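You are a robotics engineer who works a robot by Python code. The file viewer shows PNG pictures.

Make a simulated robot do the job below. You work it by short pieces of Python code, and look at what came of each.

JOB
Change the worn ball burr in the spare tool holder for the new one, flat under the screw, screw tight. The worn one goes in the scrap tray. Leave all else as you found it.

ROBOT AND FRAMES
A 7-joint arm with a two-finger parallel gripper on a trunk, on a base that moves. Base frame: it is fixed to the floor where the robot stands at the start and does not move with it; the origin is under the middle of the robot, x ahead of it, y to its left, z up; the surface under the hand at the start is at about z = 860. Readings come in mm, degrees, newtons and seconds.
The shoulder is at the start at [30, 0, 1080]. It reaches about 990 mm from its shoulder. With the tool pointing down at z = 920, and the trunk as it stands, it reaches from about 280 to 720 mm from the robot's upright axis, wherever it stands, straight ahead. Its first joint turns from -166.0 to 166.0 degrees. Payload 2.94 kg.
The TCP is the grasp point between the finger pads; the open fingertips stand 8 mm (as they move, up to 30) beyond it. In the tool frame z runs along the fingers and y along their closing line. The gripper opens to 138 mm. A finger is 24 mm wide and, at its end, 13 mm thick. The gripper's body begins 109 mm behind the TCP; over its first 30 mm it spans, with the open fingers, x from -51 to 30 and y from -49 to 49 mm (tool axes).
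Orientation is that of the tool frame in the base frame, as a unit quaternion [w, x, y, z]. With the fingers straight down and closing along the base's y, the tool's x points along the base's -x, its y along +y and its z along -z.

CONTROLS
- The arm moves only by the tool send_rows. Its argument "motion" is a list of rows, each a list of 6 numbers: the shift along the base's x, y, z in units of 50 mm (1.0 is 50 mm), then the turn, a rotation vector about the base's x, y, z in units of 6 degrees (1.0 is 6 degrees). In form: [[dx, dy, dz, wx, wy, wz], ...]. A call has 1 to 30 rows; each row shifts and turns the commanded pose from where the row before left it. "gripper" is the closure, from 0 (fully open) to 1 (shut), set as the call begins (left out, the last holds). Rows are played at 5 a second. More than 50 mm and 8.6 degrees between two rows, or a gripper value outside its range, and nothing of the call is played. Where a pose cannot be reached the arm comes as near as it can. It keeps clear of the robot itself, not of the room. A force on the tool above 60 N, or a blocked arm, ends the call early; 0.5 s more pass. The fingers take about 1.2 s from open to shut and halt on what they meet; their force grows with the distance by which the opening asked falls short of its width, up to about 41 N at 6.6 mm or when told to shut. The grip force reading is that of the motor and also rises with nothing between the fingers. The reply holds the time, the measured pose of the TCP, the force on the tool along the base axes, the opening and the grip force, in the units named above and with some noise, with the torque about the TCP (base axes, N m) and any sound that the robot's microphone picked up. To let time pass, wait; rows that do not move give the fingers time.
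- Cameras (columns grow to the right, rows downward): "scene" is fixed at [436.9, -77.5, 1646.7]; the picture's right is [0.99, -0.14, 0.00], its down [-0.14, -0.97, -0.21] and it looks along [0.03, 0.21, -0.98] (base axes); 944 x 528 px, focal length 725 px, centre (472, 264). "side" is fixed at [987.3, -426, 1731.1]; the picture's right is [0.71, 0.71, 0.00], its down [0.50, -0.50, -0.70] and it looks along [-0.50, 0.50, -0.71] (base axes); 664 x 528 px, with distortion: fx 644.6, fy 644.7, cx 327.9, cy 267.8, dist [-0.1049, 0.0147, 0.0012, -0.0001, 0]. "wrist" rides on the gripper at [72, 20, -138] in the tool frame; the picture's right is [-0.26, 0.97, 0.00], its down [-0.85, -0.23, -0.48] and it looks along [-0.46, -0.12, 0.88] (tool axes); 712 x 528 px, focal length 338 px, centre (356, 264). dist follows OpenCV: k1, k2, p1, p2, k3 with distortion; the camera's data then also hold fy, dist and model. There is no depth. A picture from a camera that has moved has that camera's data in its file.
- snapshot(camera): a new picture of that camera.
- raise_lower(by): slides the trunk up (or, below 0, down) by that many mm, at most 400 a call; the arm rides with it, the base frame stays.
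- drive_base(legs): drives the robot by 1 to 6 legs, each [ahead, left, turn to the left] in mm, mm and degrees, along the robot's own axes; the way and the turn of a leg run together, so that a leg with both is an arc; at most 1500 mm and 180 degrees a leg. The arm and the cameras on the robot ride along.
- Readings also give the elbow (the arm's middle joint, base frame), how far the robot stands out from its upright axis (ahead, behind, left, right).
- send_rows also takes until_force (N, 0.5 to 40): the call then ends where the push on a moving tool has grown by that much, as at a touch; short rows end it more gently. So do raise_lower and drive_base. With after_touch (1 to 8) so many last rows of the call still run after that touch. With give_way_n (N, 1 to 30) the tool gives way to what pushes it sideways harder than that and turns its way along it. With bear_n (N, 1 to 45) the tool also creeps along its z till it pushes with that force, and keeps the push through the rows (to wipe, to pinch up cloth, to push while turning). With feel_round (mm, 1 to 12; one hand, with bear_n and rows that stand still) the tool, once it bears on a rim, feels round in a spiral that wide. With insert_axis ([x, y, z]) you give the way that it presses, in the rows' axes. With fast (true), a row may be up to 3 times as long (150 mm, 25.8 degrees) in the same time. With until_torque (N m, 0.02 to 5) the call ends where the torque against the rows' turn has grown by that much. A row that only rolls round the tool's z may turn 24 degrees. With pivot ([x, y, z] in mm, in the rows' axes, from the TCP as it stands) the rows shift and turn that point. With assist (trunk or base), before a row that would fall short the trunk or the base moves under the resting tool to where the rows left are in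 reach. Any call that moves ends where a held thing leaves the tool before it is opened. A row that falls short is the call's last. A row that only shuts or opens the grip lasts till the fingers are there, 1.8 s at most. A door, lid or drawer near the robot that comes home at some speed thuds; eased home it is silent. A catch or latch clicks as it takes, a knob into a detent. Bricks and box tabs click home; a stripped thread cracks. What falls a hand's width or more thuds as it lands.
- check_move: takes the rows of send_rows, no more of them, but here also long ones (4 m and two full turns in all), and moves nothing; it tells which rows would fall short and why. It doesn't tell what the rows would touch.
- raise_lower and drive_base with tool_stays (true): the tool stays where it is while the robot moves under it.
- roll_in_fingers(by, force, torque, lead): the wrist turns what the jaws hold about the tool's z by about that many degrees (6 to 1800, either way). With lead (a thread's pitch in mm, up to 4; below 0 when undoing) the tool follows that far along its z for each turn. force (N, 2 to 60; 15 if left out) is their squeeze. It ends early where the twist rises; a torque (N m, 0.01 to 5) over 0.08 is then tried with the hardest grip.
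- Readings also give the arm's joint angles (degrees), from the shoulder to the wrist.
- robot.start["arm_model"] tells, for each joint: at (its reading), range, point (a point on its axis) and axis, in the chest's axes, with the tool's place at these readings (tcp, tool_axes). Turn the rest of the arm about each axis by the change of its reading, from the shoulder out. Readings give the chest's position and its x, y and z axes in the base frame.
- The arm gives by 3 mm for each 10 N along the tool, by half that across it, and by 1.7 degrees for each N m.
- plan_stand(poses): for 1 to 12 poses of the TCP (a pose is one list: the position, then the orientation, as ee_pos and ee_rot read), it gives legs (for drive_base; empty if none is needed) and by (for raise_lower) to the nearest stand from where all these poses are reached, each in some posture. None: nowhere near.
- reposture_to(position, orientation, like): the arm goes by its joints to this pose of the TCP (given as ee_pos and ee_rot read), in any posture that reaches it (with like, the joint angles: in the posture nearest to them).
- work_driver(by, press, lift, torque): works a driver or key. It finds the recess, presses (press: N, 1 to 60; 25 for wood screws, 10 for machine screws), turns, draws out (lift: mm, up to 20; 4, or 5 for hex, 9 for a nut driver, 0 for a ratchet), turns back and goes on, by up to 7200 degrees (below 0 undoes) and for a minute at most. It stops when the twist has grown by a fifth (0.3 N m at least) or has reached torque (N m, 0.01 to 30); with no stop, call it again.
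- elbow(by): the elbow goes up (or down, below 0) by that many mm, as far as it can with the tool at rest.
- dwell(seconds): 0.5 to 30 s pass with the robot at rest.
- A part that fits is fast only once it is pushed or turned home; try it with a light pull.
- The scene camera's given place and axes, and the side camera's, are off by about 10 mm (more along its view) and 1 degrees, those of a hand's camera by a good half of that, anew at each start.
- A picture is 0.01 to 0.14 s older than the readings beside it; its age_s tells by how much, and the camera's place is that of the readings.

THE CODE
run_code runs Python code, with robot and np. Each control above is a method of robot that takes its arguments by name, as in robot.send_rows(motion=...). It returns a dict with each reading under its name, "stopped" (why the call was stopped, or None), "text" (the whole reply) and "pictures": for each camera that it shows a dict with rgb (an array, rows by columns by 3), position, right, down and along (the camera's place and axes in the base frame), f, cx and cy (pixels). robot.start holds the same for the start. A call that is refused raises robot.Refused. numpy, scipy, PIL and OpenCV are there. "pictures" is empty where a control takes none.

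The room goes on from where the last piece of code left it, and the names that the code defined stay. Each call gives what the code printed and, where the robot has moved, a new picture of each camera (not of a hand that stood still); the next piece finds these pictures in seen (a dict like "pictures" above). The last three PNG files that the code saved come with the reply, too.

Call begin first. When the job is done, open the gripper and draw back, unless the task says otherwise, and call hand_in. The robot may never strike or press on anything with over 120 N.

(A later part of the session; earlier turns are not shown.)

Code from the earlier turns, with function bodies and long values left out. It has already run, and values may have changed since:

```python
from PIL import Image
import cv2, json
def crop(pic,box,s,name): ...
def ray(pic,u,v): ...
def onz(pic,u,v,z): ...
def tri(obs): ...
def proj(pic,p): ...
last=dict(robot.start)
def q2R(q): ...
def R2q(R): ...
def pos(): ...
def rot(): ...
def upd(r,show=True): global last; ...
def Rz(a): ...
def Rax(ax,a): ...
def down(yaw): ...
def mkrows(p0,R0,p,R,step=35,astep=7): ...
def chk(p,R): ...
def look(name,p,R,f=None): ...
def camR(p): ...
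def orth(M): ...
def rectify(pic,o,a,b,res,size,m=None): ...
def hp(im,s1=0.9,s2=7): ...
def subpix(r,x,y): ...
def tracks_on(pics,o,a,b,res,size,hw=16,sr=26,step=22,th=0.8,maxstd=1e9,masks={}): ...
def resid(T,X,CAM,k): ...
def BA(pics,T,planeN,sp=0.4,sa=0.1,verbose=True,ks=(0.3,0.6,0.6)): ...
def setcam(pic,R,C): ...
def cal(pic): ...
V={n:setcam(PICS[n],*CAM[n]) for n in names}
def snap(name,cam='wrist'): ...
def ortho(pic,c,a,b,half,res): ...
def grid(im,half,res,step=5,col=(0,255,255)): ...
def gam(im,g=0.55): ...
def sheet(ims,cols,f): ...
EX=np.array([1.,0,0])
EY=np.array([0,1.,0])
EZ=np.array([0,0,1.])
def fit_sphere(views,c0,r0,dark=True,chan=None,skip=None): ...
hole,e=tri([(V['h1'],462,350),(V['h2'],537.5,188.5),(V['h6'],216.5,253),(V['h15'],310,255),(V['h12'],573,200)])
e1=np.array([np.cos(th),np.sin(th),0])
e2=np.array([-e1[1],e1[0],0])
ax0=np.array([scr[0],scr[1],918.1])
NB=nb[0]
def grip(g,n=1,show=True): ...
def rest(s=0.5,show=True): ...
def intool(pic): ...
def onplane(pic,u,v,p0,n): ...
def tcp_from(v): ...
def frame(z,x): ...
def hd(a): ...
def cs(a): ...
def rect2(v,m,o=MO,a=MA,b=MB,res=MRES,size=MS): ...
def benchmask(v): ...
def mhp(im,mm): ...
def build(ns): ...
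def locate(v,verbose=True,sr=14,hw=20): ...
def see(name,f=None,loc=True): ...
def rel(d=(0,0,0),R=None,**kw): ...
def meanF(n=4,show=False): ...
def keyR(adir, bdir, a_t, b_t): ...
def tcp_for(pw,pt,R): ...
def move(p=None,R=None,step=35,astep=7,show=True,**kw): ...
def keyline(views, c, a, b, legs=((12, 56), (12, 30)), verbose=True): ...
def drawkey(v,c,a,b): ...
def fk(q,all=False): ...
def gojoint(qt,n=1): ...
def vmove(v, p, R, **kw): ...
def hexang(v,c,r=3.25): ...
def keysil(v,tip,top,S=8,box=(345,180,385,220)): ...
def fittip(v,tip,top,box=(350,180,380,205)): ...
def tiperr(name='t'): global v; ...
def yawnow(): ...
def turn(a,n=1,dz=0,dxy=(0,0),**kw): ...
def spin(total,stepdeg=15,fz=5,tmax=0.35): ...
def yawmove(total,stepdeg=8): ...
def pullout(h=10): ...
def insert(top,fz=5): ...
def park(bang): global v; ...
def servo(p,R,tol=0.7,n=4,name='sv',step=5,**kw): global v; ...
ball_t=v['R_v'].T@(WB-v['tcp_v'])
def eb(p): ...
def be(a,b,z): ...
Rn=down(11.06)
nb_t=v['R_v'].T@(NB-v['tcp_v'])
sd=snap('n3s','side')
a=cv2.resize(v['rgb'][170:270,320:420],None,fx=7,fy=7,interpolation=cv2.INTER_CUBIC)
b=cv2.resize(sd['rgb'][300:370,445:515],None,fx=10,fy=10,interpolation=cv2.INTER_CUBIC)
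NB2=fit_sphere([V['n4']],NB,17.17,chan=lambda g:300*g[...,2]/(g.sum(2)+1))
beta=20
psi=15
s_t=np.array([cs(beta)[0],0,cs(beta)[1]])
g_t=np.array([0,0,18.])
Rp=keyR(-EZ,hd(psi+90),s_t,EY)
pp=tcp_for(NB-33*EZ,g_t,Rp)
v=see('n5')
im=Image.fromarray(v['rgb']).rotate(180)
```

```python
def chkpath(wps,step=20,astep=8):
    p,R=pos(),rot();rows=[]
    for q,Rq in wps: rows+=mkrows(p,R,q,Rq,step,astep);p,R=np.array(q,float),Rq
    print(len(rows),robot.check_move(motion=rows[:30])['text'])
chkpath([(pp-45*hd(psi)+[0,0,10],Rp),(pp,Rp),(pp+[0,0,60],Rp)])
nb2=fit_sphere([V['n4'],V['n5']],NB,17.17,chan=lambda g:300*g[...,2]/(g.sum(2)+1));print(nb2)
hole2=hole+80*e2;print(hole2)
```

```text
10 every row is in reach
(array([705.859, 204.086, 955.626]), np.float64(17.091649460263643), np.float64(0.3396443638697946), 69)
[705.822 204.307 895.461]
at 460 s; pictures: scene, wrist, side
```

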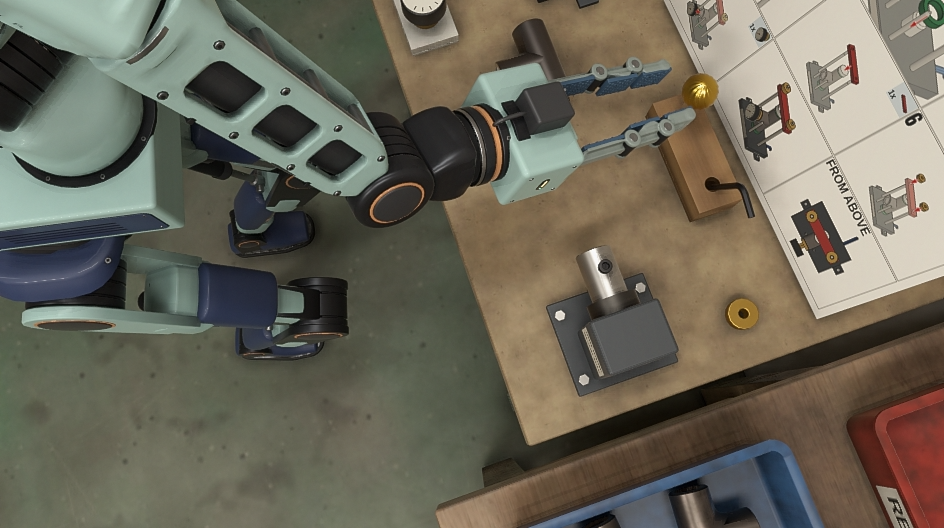

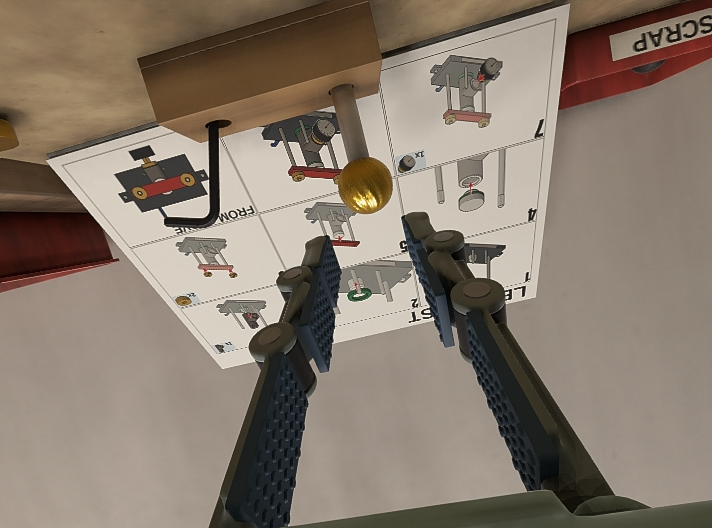

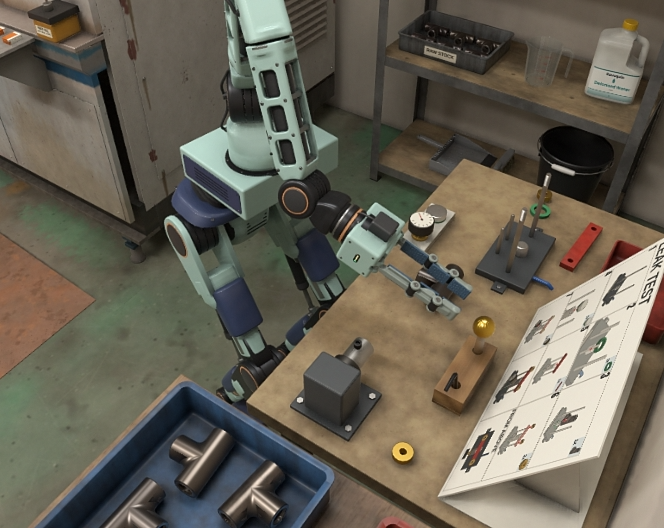

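```python
move(pp-45*Rp[:,2]+[0,0,0],Rp,step=8,until_force=5);rest(show=False)
print(last['joint angles'],last['elbow'])
v=see('n6');print('ball in tool',v['R_v'].T@(NB-v['tcp_v']))
im=Image.fromarray(v['rgb']).rotate(180); im.resize((1424,1056),Image.BICUBIC).save('a.png')
```

```text
t 463.0 pos [647.7, 189.5, 944.3] q [0.569, -0.108, 0.812, 0.074] F [-0.2, -0.8, -1.1] T [0.01, 0.01, -0.02] open 37.8 gf 0.2  
[32.6, 33.5, 7.9, 132.8, 134.8, 57.0, -173.1] [282.1, 156.0, 1368.7]
locate n 76 shift [ 0.484 -0.281 -0.771  0.119  0.062 -0.04 ] err 0.11 tcp [646.89  188.973 944.198] ee-tcp [1.11  0.627 0.102]
ball in tool [-31.228  -0.755  53.57 ]
at 464 s; pictures: scene, wrist, side, a.png
```

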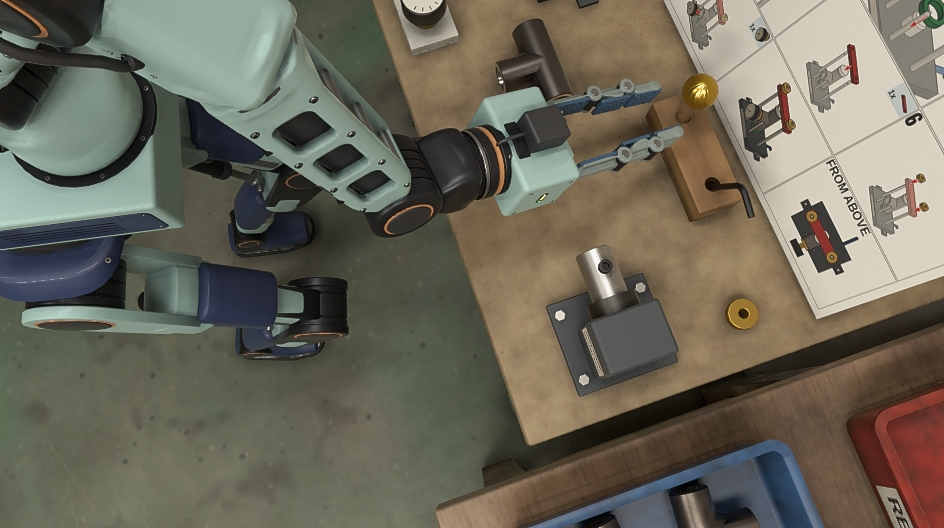

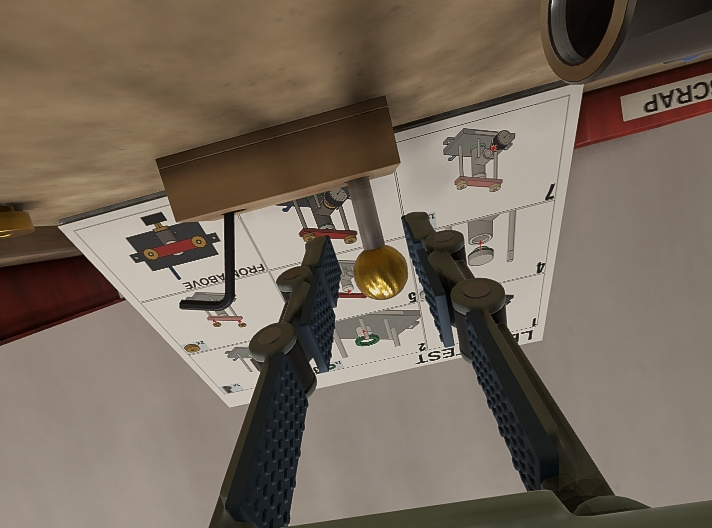

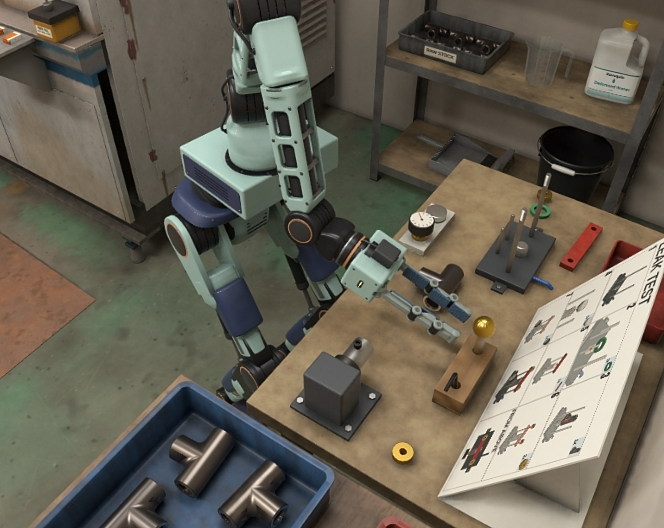

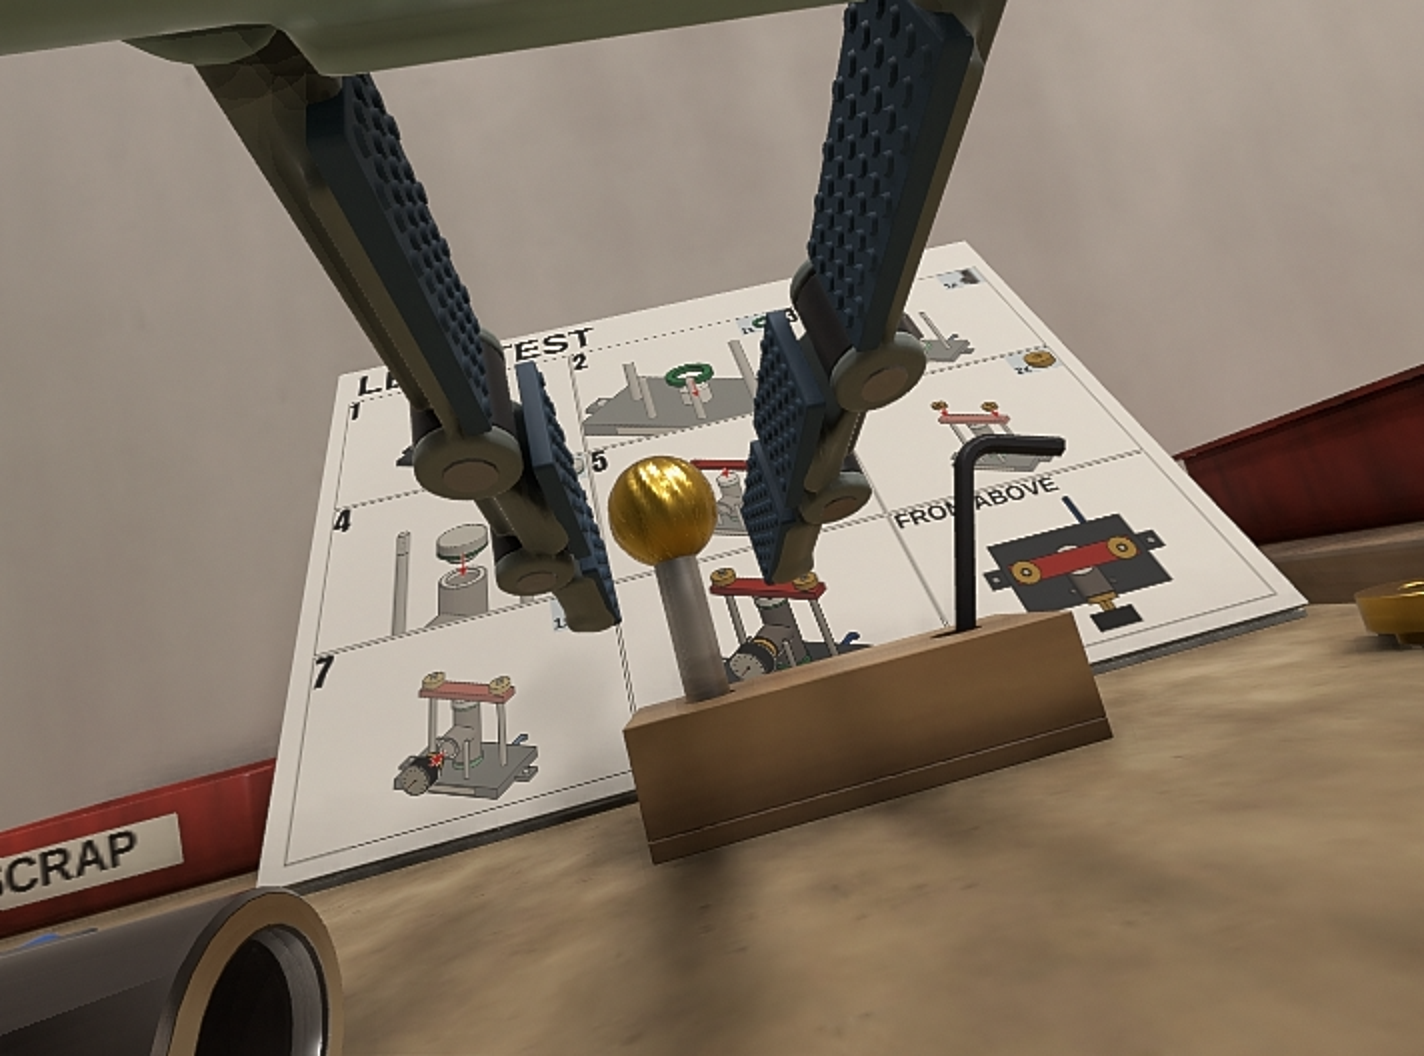

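```python
servo(pp,Rp,until_force=4,tol=0.8);print(last['joint angles'])
print('ball in tool',v['R_v'].T@(NB-v['tcp_v']))
grip(0.86,2);grip(1.0,5);print(meanF())
v=see('n7');nb_t=v['R_v'].T@(NB-v['tcp_v']);ns_t=v['R_v'].T@-EZ;print(nb_t,ns_t)
Image.fromarray(v['rgb'][120:400,220:520]).rotate(180).resize((1200,1120),Image.BICUBIC).save('a.png')
```

```text
servo err [ 42.76  10.71 -15.69] [ 0.03  0.13 -0.02]
servo err [ 0.09 -1.1   0.18] [-0.48  0.2  -0.06]
servo err [0.2  0.61 0.24] [ 0.02  0.15 -0.06]
[18.9, 38.2, -2.6, 125.9, 138.4, 58.6, -167.7]
ball in tool [-31.341   0.496   7.031]
t 468.5 pos [690.5, 199.6, 929.0] q [0.57, -0.108, 0.811, 0.073] F [0.0, -0.8, 0.0] T [0.02, -0.01, -0.01] open 19.2 gf 0.1  
t 470.1 pos [690.6, 199.9, 928.9] q [0.57, -0.108, 0.811, 0.075] F [0.5, 1.4, 0.0] T [0.08, 0.01, 0.02] open 13.5 gf 41.1  
(array([-0.1,  0.4, -0.3]), array([0.06, 0.  , 0.01]))
locate n 46 shift [-0.154 -0.796 -0.964  0.067  0.01   0.031] err 0.13 tcp [689.589 199.378 928.23 ] ee-tcp [1.011 0.422 0.67 ]
[-31.295   0.258   6.855] [ 0.941 -0.     0.339]
at 471 s; pictures: scene, wrist, side, a.png
```

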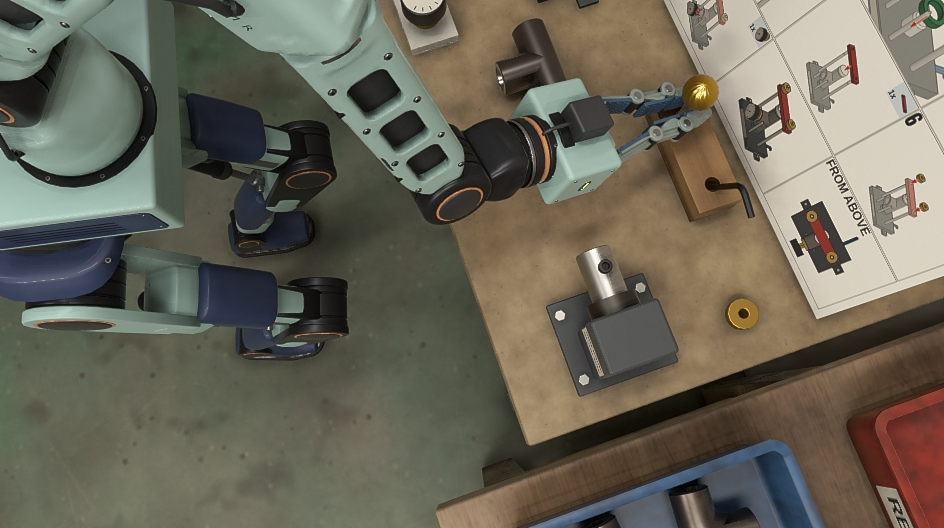

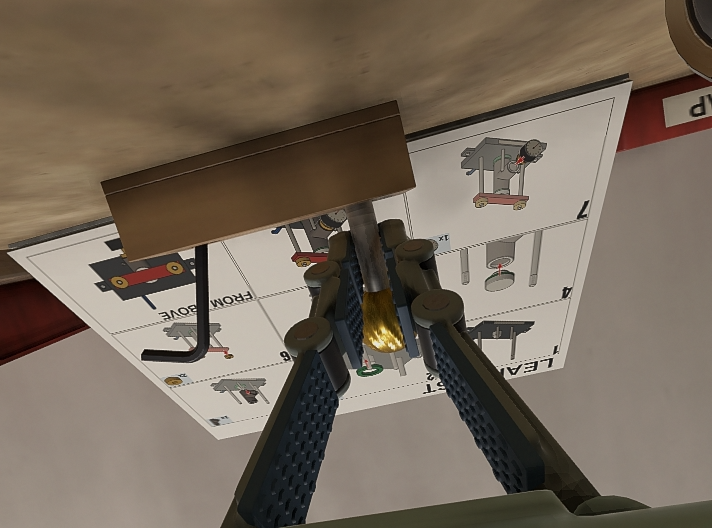

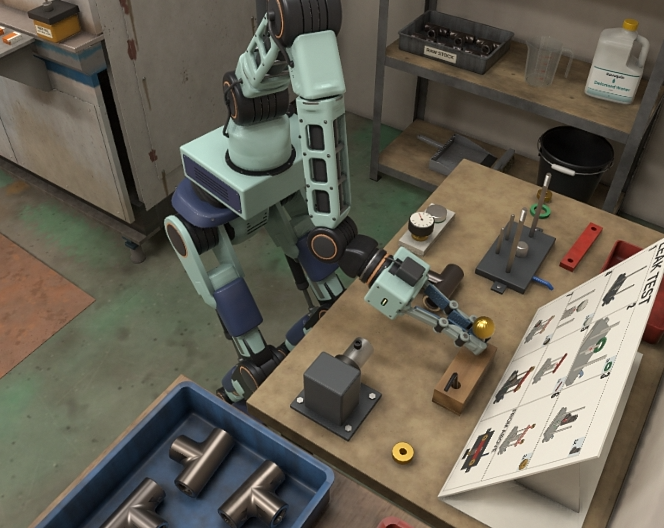

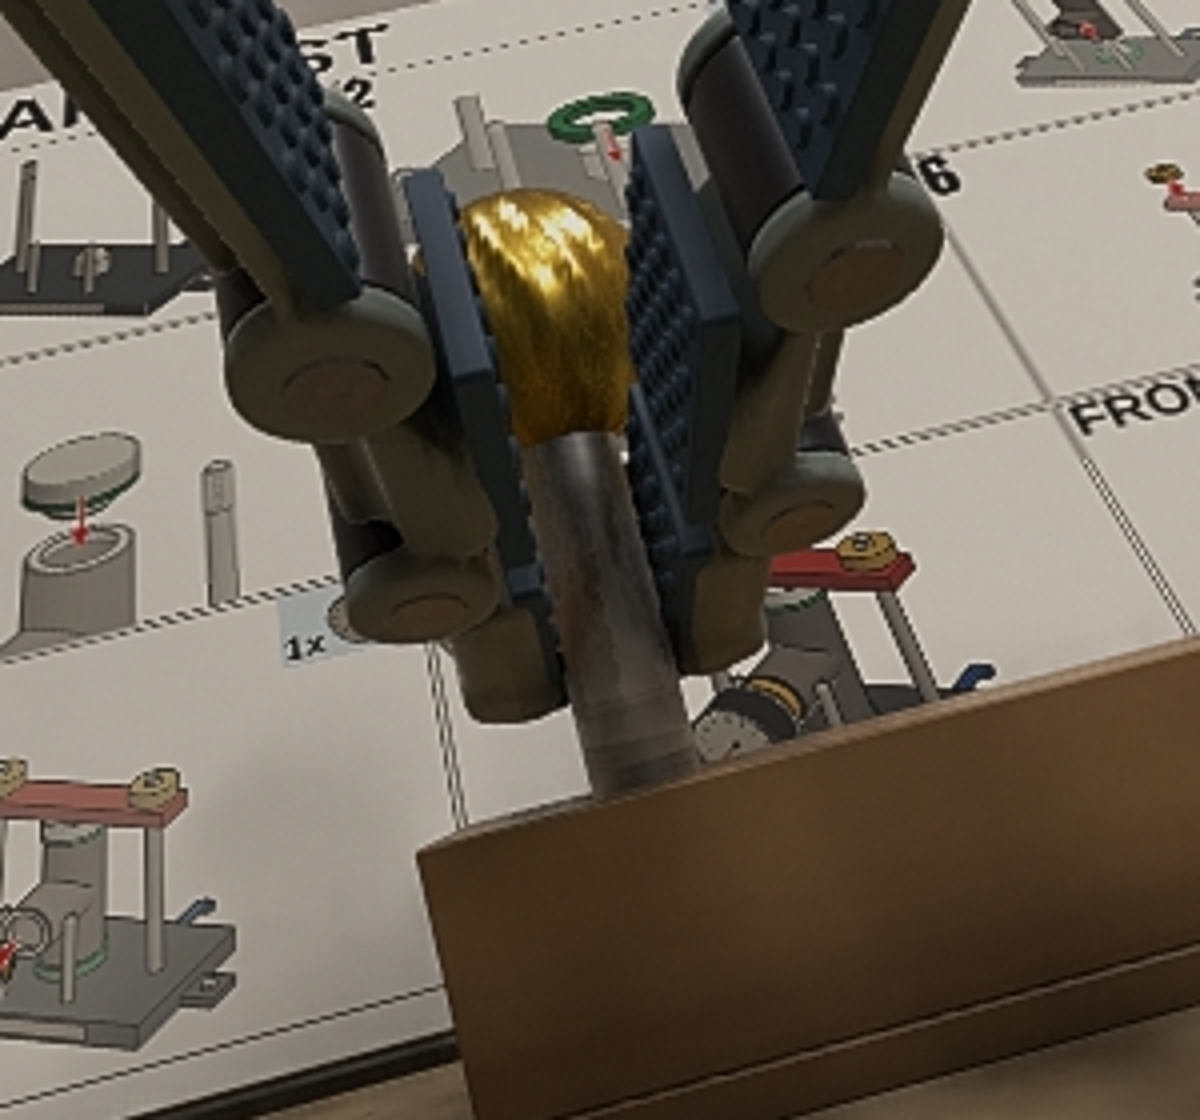

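```python
rel([0,0,40],step=3,until_force=8);print(meanF())
rel([0,0,20],step=10)
v=snap('n8')
def burrview(v,S=0.07):
    t=intool(v);up=np.cross(ns_t,EY)*-1
    up=up if up[2]<0 else -up
    return [grid(gam(ortho(t,nb_t*[1,0,1]+60*ns_t+up*dz,ns_t,EY,(40,14),S),0.75),(40,14),S,5) for dz in (0,4.7)]
sheet(burrview(v),1,'a.png')
```

```text
t 474.2 pos [691.1, 199.9, 968.3] q [0.569, -0.108, 0.812, 0.073] F [-0.1, 0.8, -2.6] T [-0.01, 0.03, -0.05] open 13.5 gf 40.8  
(array([-0.2,  0.2, -1.9]), array([-0.02,  0.06,  0.  ]))
t 475.9 pos [691.0, 201.0, 987.9] q [0.569, -0.108, 0.812, 0.073] F [0.2, 0.6, -3.0] T [0.02, 0.05, -0.02] open 13.5 gf 41.1
at 476 s; pictures: scene, wrist, side, a.png
```

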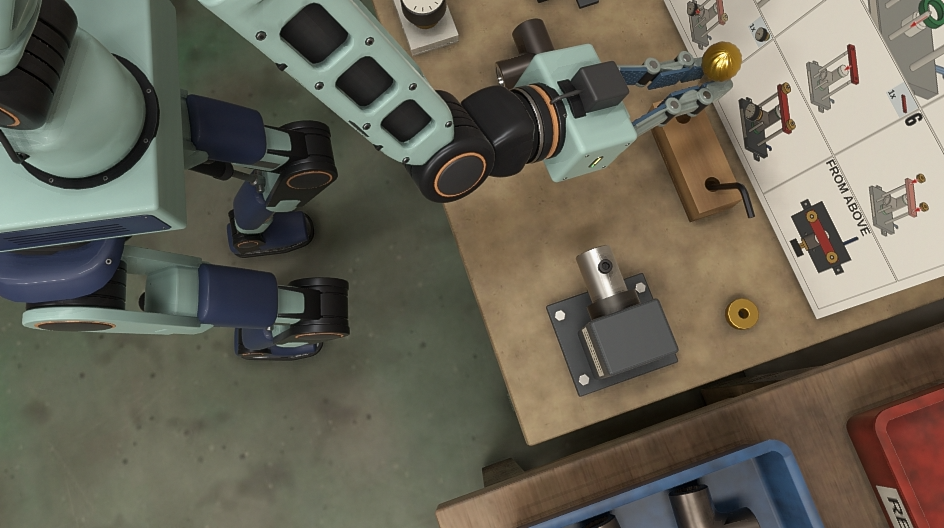

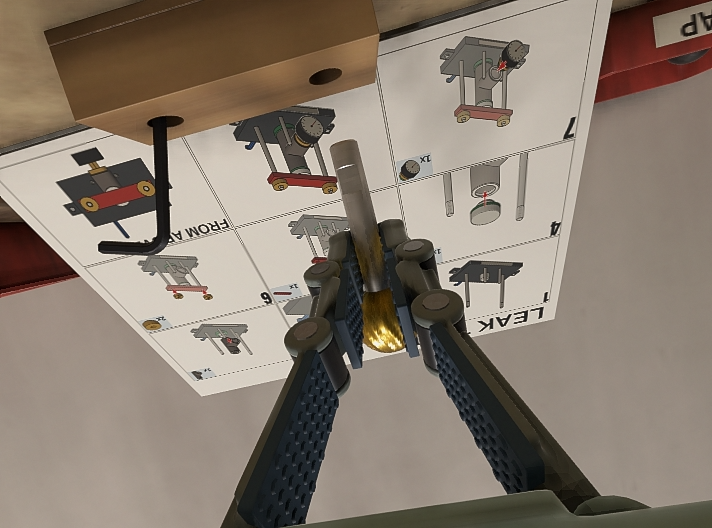

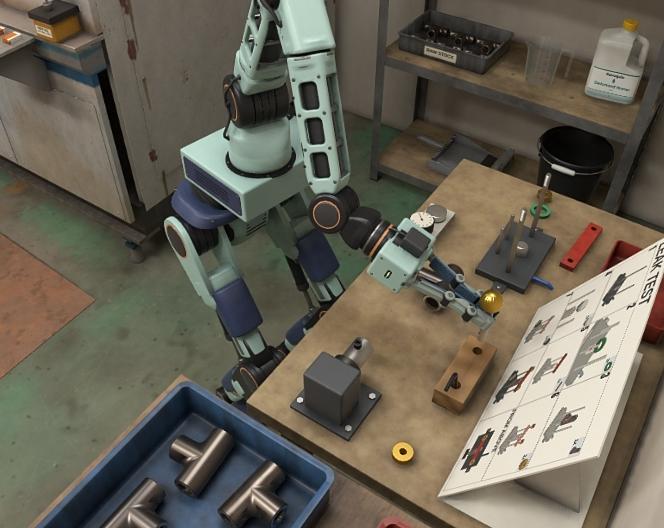

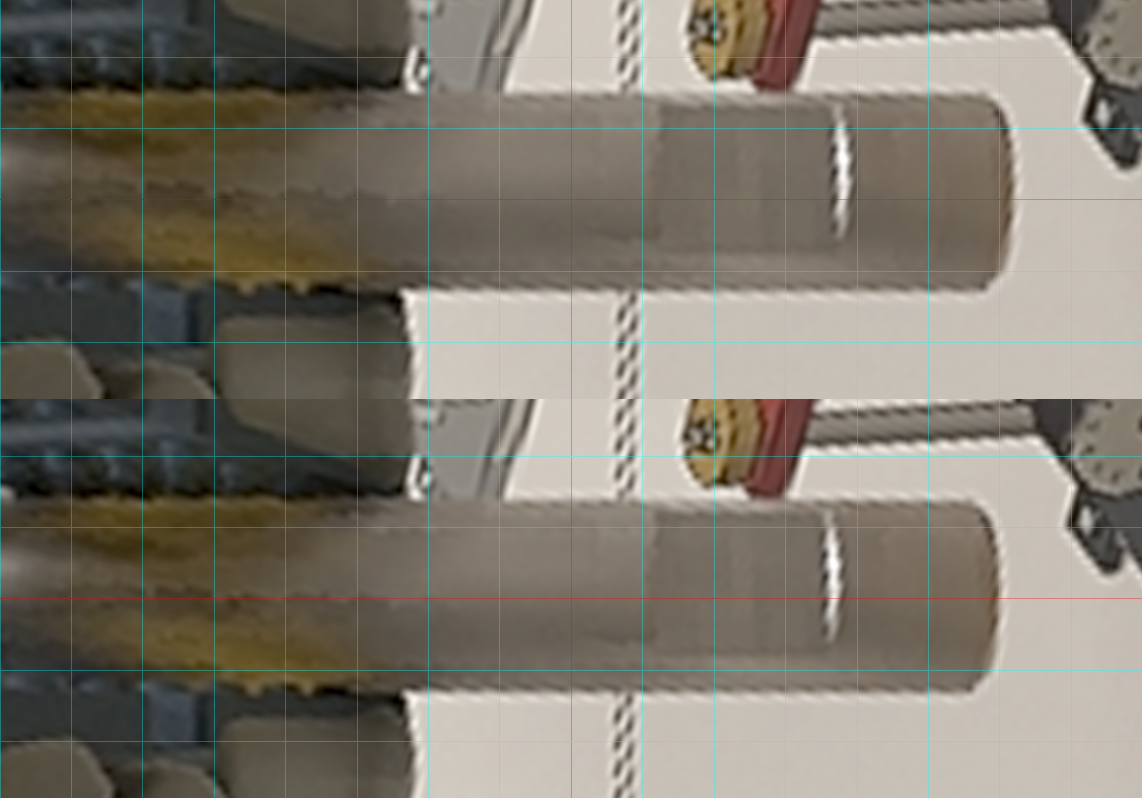

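```python
move([660,190,1020],Rp,step=15)
move([620,180,1050],down(psi),step=15,astep=4);print(last['joint angles'],last['elbow'])
Ri=keyR(-e2,-e1,ns_t,EY);print(Ri)
face=ax0+21.5*e2
end_t=nb_t*[1,0,1]+89.5*ns_t
move(tcp_for(face+25*e2+[0,0,70],end_t,Ri),Ri,step=20,astep=5);print(last['joint angles'],last['elbow'])
v1=see('n9')
move(tcp_for(face+15*e2+[0,0,0],end_t,Ri),Ri,step=10);rest(show=False)
v=see('n10')
sheet(burrview(v1)+burrview(v)[1:],1,'a.png');crop(v,(220,30,540,330),4,'b.png')
```

```text
t 477.0 pos [660.2, 187.9, 1020.9] q [0.57, -0.108, 0.812, 0.073] F [0.0, -0.1, -2.7] T [-0.02, 0.07, 0.0] open 13.5 gf 40.8  
t 481.0 pos [618.7, 182.1, 1050.1] q [-0.002, -0.126, 0.992, 0.002] F [-0.1, -0.6, -3.4] T [0.0, 0.01, 0.01] open 13.5 gf 41.0  
[-3.3, 27.2, -18.6, 80.0, 8.8, 74.5, -30.9] [285.4, 272.1, 1384.3]
[[ 0.18  -0.982  0.065]
 [-0.923 -0.191 -0.333]
 [ 0.339 -0.    -0.941]]
t 485.0 pos [564.3, 151.3, 1002.4] q [0.113, 0.761, -0.625, 0.131] F [0.4, -0.6, -2.9] T [-0.01, 0.05, 0.01] open 13.5 gf 41.2  
[-3.2, 17.5, -7.8, 104.1, -20.8, 55.1, -94.4] [232.3, 273.9, 1411.9]
locate n 180 shift [-0.558  0.388 -0.043  0.062 -0.129  0.049] err 0.04 tcp [ 562.699  151.175 1004.461] ee-tcp [ 1.601  0.125 -2.061]
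t 486.7 pos [563.9, 143.5, 936.2] q [0.107, 0.76, -0.627, 0.133] F [1.0, -0.1, -2.4] T [-0.02, 0.01, 0.01] open 13.5 gf 40.6  
locate n 154 shift [ 0.154 -0.496  0.007  0.088 -0.105 -0.07 ] err 0.05 tcp [563.497 143.57  936.922] ee-tcp [1.503 1.63  0.078]
at 487 s; pictures: scene, wrist, side, a.png, b.png
```

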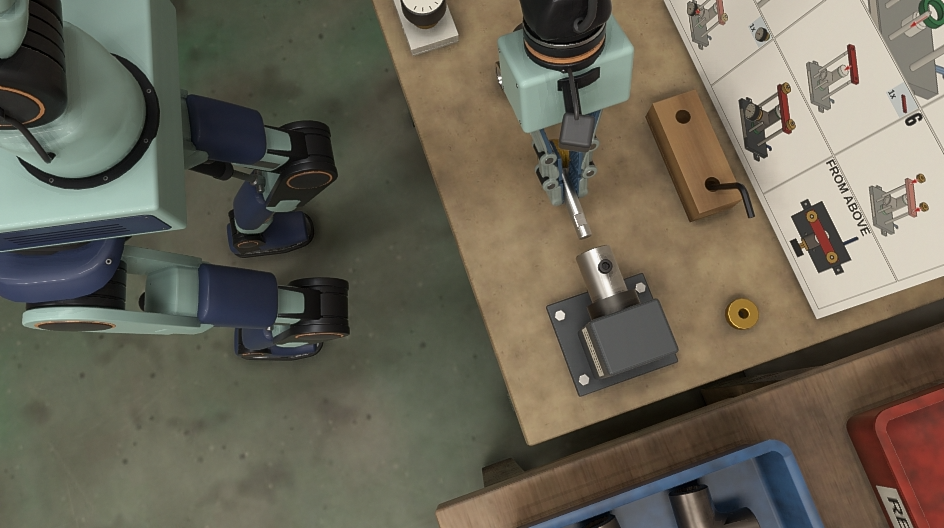

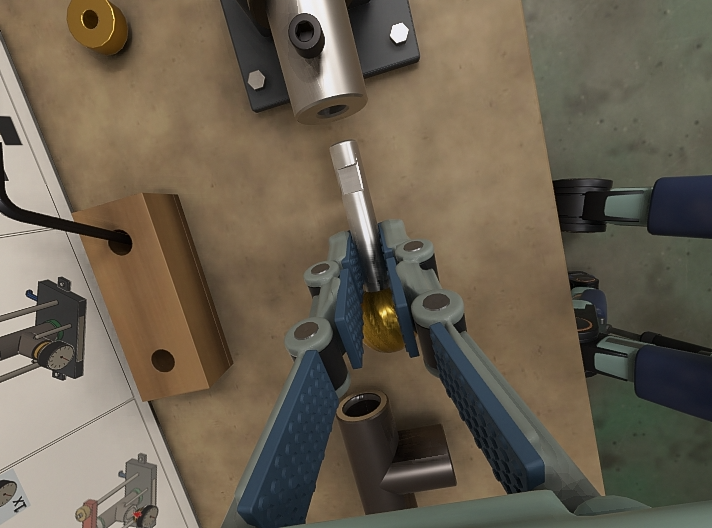

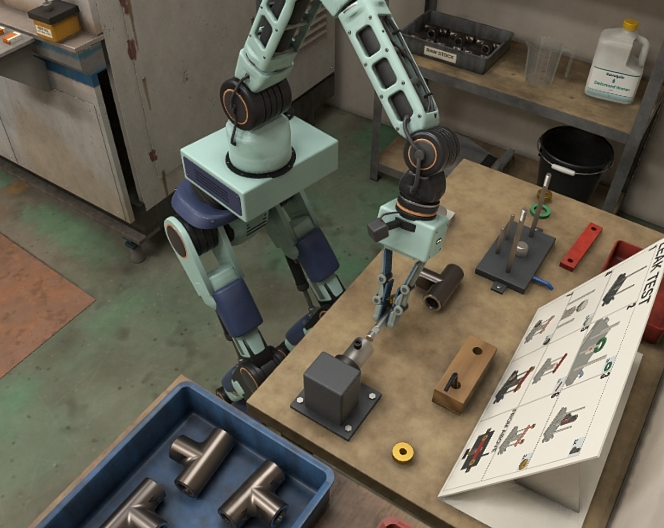

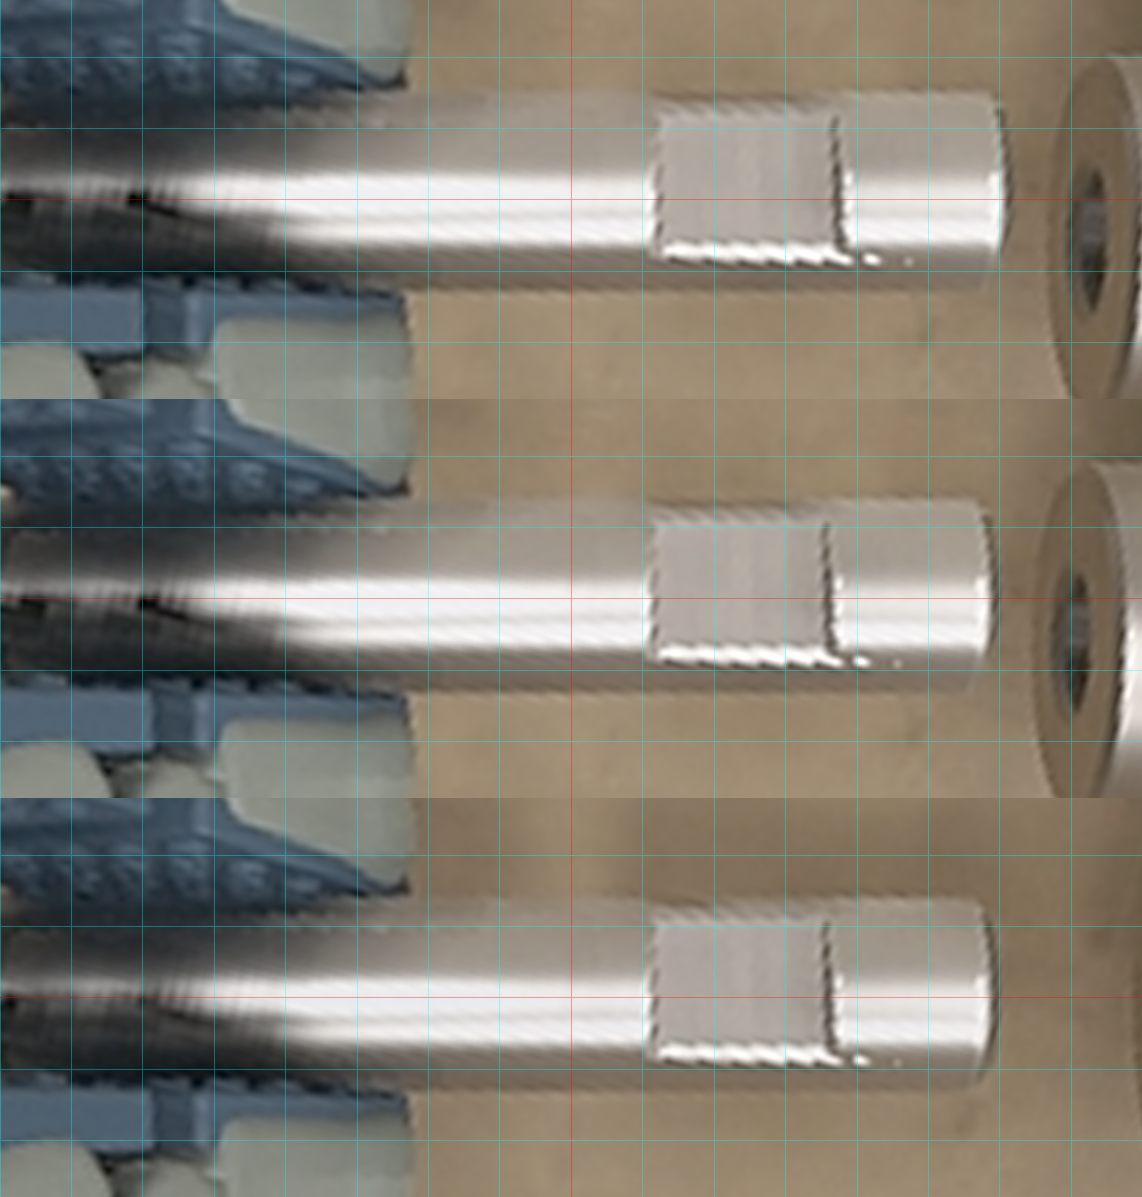

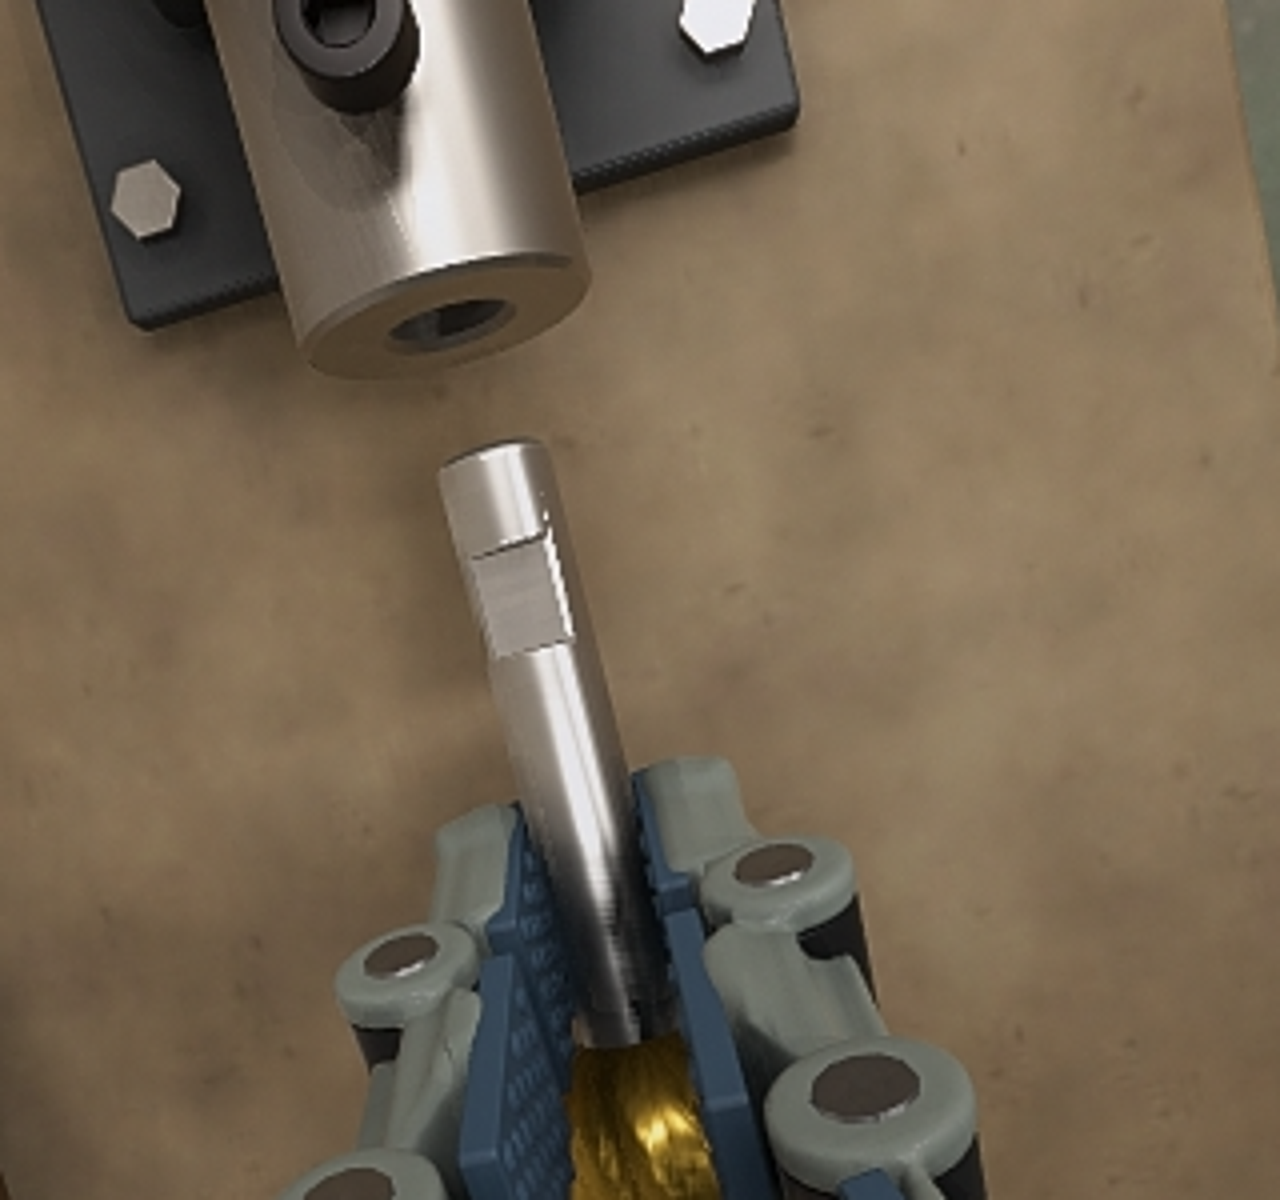

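```python
def prof(v,b,s,s0,s1,h):
    t=intool(v);up=np.cross(s,EY);up=up if up[2]<0 else -up
    im=ortho(t,b*[1,0,1]+(s0+s1)/2*s+up*h,s,EY,((s1-s0)/2,10),0.05).astype(float)
    return im.mean(1)
ys=(np.arange(400)+.5)*0.05-10
rows=[]
for nm,b,s in [('b3',ball_t,EX),('b4',ball_t,EX),('b5',ball_t,EX),('n8',nb_t,ns_t),('n9',nb_t,ns_t),('n10',nb_t,ns_t)]:
    for (s0,s1) in [(67,76),(80,87)]:
        p=prof(V[nm],b,s,s0,s1,4.7);g=np.abs(np.gradient(cv2.GaussianBlur(p,(1,0),0,sigmaY=3) if False else p,axis=0)).sum(1)
        from scipy.ndimage import gaussian_filter1d;from scipy.signal import find_peaks
        g=gaussian_filter1d(g,2);pk,_=find_peaks(g,prominence=0.6);print(nm,s0,[(round(float(ys[i]),2),round(float(g[i]),1)) for i in pk if abs(ys[i])>3])
        rows.append(np.repeat(p[None],30,0))
    rows.append(np.zeros((6,400,3)))
im=cv2.resize(gam(np.vstack(rows).astype(np.uint8),0.8),None,fx=3,fy=2,interpolation=cv2.INTER_NEAREST)
for k in range(-9,10): im[:,int((k+10)*60)]=(255,0,0) if k==0 else (0,200,200)
Image.fromarray(im).save('a.png')
```

```text
b3 67 [(-7.03, 1.7), (-5.92, 7.0), (-5.33, 19.3), (-4.72, 5.4), (-3.82, 7.4), (3.62, 6.5), (4.12, 11.3), (4.53, 6.7), (4.98, 12.6), (6.53, 6.0)]
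b3 80 [(-7.12, 9.5), (-6.07, 2.1), (5.12, 1.9), (6.48, 3.5)]
b4 67 [(-7.17, 16.4), (-5.92, 7.9), (-5.33, 11.3), (-4.72, 3.2), (-4.02, 3.4), (4.48, 3.4), (4.98, 2.8), (6.57, 4.0)]
b4 80 [(-7.17, 28.8), (6.57, 2.1), (7.28, 1.9), (8.12, 2.4)]
b5 67 [(-9.12, 2.1), (-7.78, 4.6), (-7.12, 16.2), (-5.47, 29.0), (-3.62, 1.6), (3.33, 6.5), (3.88, 26.7), (4.83, 8.4), (6.57, 2.6)]
b5 80 [(-8.88, 3.1), (-7.78, 6.2), (-7.17, 17.5), (6.53, 3.8)]
n8 67 [(-9.03, 1.7), (-7.67, 14.9), (-6.97, 9.0), (-6.12, 13.3), (4.03, 5.2), (6.57, 26.1), (7.28, 4.8)]
n8 80 [(-7.57, 4.9), (-6.88, 26.8), (-4.38, 0.9), (4.28, 1.2), (5.28, 1.5), (6.57, 27.8), (7.28, 4.6)]
n9 67 [(-6.92, 4.8), (-6.28, 9.2), (-5.52, 8.3), (3.43, 29.1), (4.38, 43.8), (6.57, 8.8)]
n9 80 [(-6.97, 10.4), (3.33, 23.9), (4.73, 9.7), (6.62, 6.3)]
n10 67 [(-6.32, 5.9), (-5.52, 8.8), (3.43, 28.2), (4.38, 42.2), (6.57, 5.1)]
n10 80 [(-6.97, 11.7), (3.23, 22.6), (4.68, 7.6), (6.57, 5.3)]
at 487 s; pictures: a.png
```

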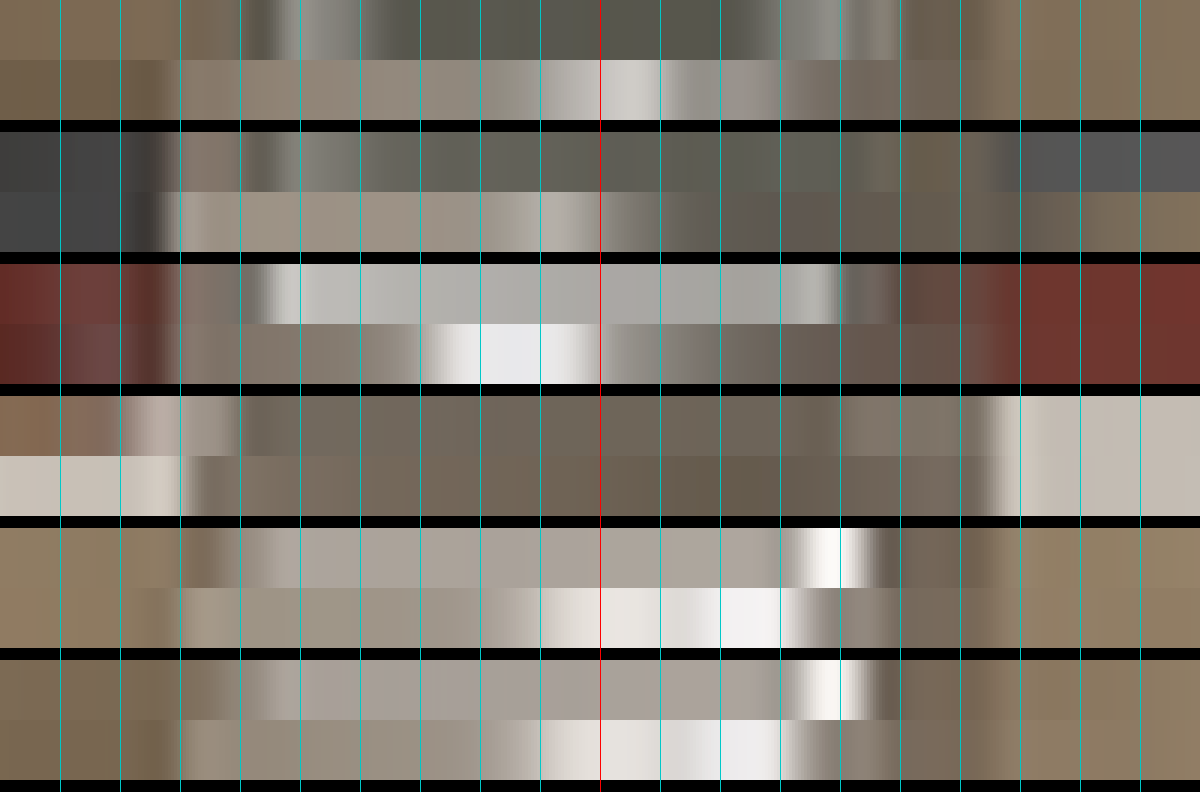

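```python
up_t=np.cross(ns_t,EY);up_t=up_t if up_t[2]<0 else -up_t
fn_t=up_t*cs(7.5)[0]-EY*cs(7.5)[1]
Ri=keyR(-e2,EZ,ns_t,fn_t);print(Ri,Ri@fn_t)
end_t=nb_t*[1,0,1]+89.5*ns_t+[0,-0.45,0]
move(tcp_for(face+10*e2,end_t,Ri),Ri,step=3,astep=2);rest(show=False)
servo(tcp_for(face+4*e2,end_t,Ri),Ri,tol=0.5,n=5,step=2,until_force=4)
def circ(im,v,c,a,b,r,S,o,col=(0,255,0)):
    for t in range(0,360,12):
        u=(proj(v,c+r*(a*cs(t)[0]+b*cs(t)[1]))+0.5-o)*S-0.5;cv2.circle(im,(int(round(u[0])),int(round(u[1]))),1,col,-1)
o=np.array([290,90]);im=cv2.resize(v['rgb'][90:210,290:410],None,fx=9,fy=9,interpolation=cv2.INTER_CUBIC)
circ(im,v,face,e1,EZ,8,9,o);circ(im,v,face,e1,EZ,18,9,o);circ(im,v,v['tcp_v']+v['R_v']@end_t,e1,EZ,7,9,o,(255,0,0))
Image.fromarray(im).save('a.png');print(last['joint angles'])
```

```text
[[ 0.137 -0.973  0.185]
 [-0.932 -0.19  -0.309]
 [ 0.336 -0.131 -0.933]] [ 0. -0.  1.]
t 488.4 pos [562.8, 137.4, 936.4] q [0.059, 0.752, -0.633, 0.175] F [0.7, 0.1, -3.4] T [-0.02, -0.01, -0.01] open 13.5 gf 40.4  
servo err [ 2.69 -4.66 -0.27] [-0.06  0.12 -0.06]
servo err [-0.66  0.5  -0.26] [-0.06  0.1  -0.06]
servo err [-0.67  0.48 -0.32] [-0.05  0.11 -0.06]
servo err [-0.66  0.48 -0.32] [-0.05  0.11 -0.06]
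servo err [-0.09 -0.25  0.43] [-0.01 -0.26  0.29]
servo err [-0.35 -0.16  0.66] [ 0.09  0.06 -0.06]
[-1.2, 19.6, -9.7, 115.0, -24.0, 34.1, -89.4]
at 494 s; pictures: scene, wrist, side, a.png
```

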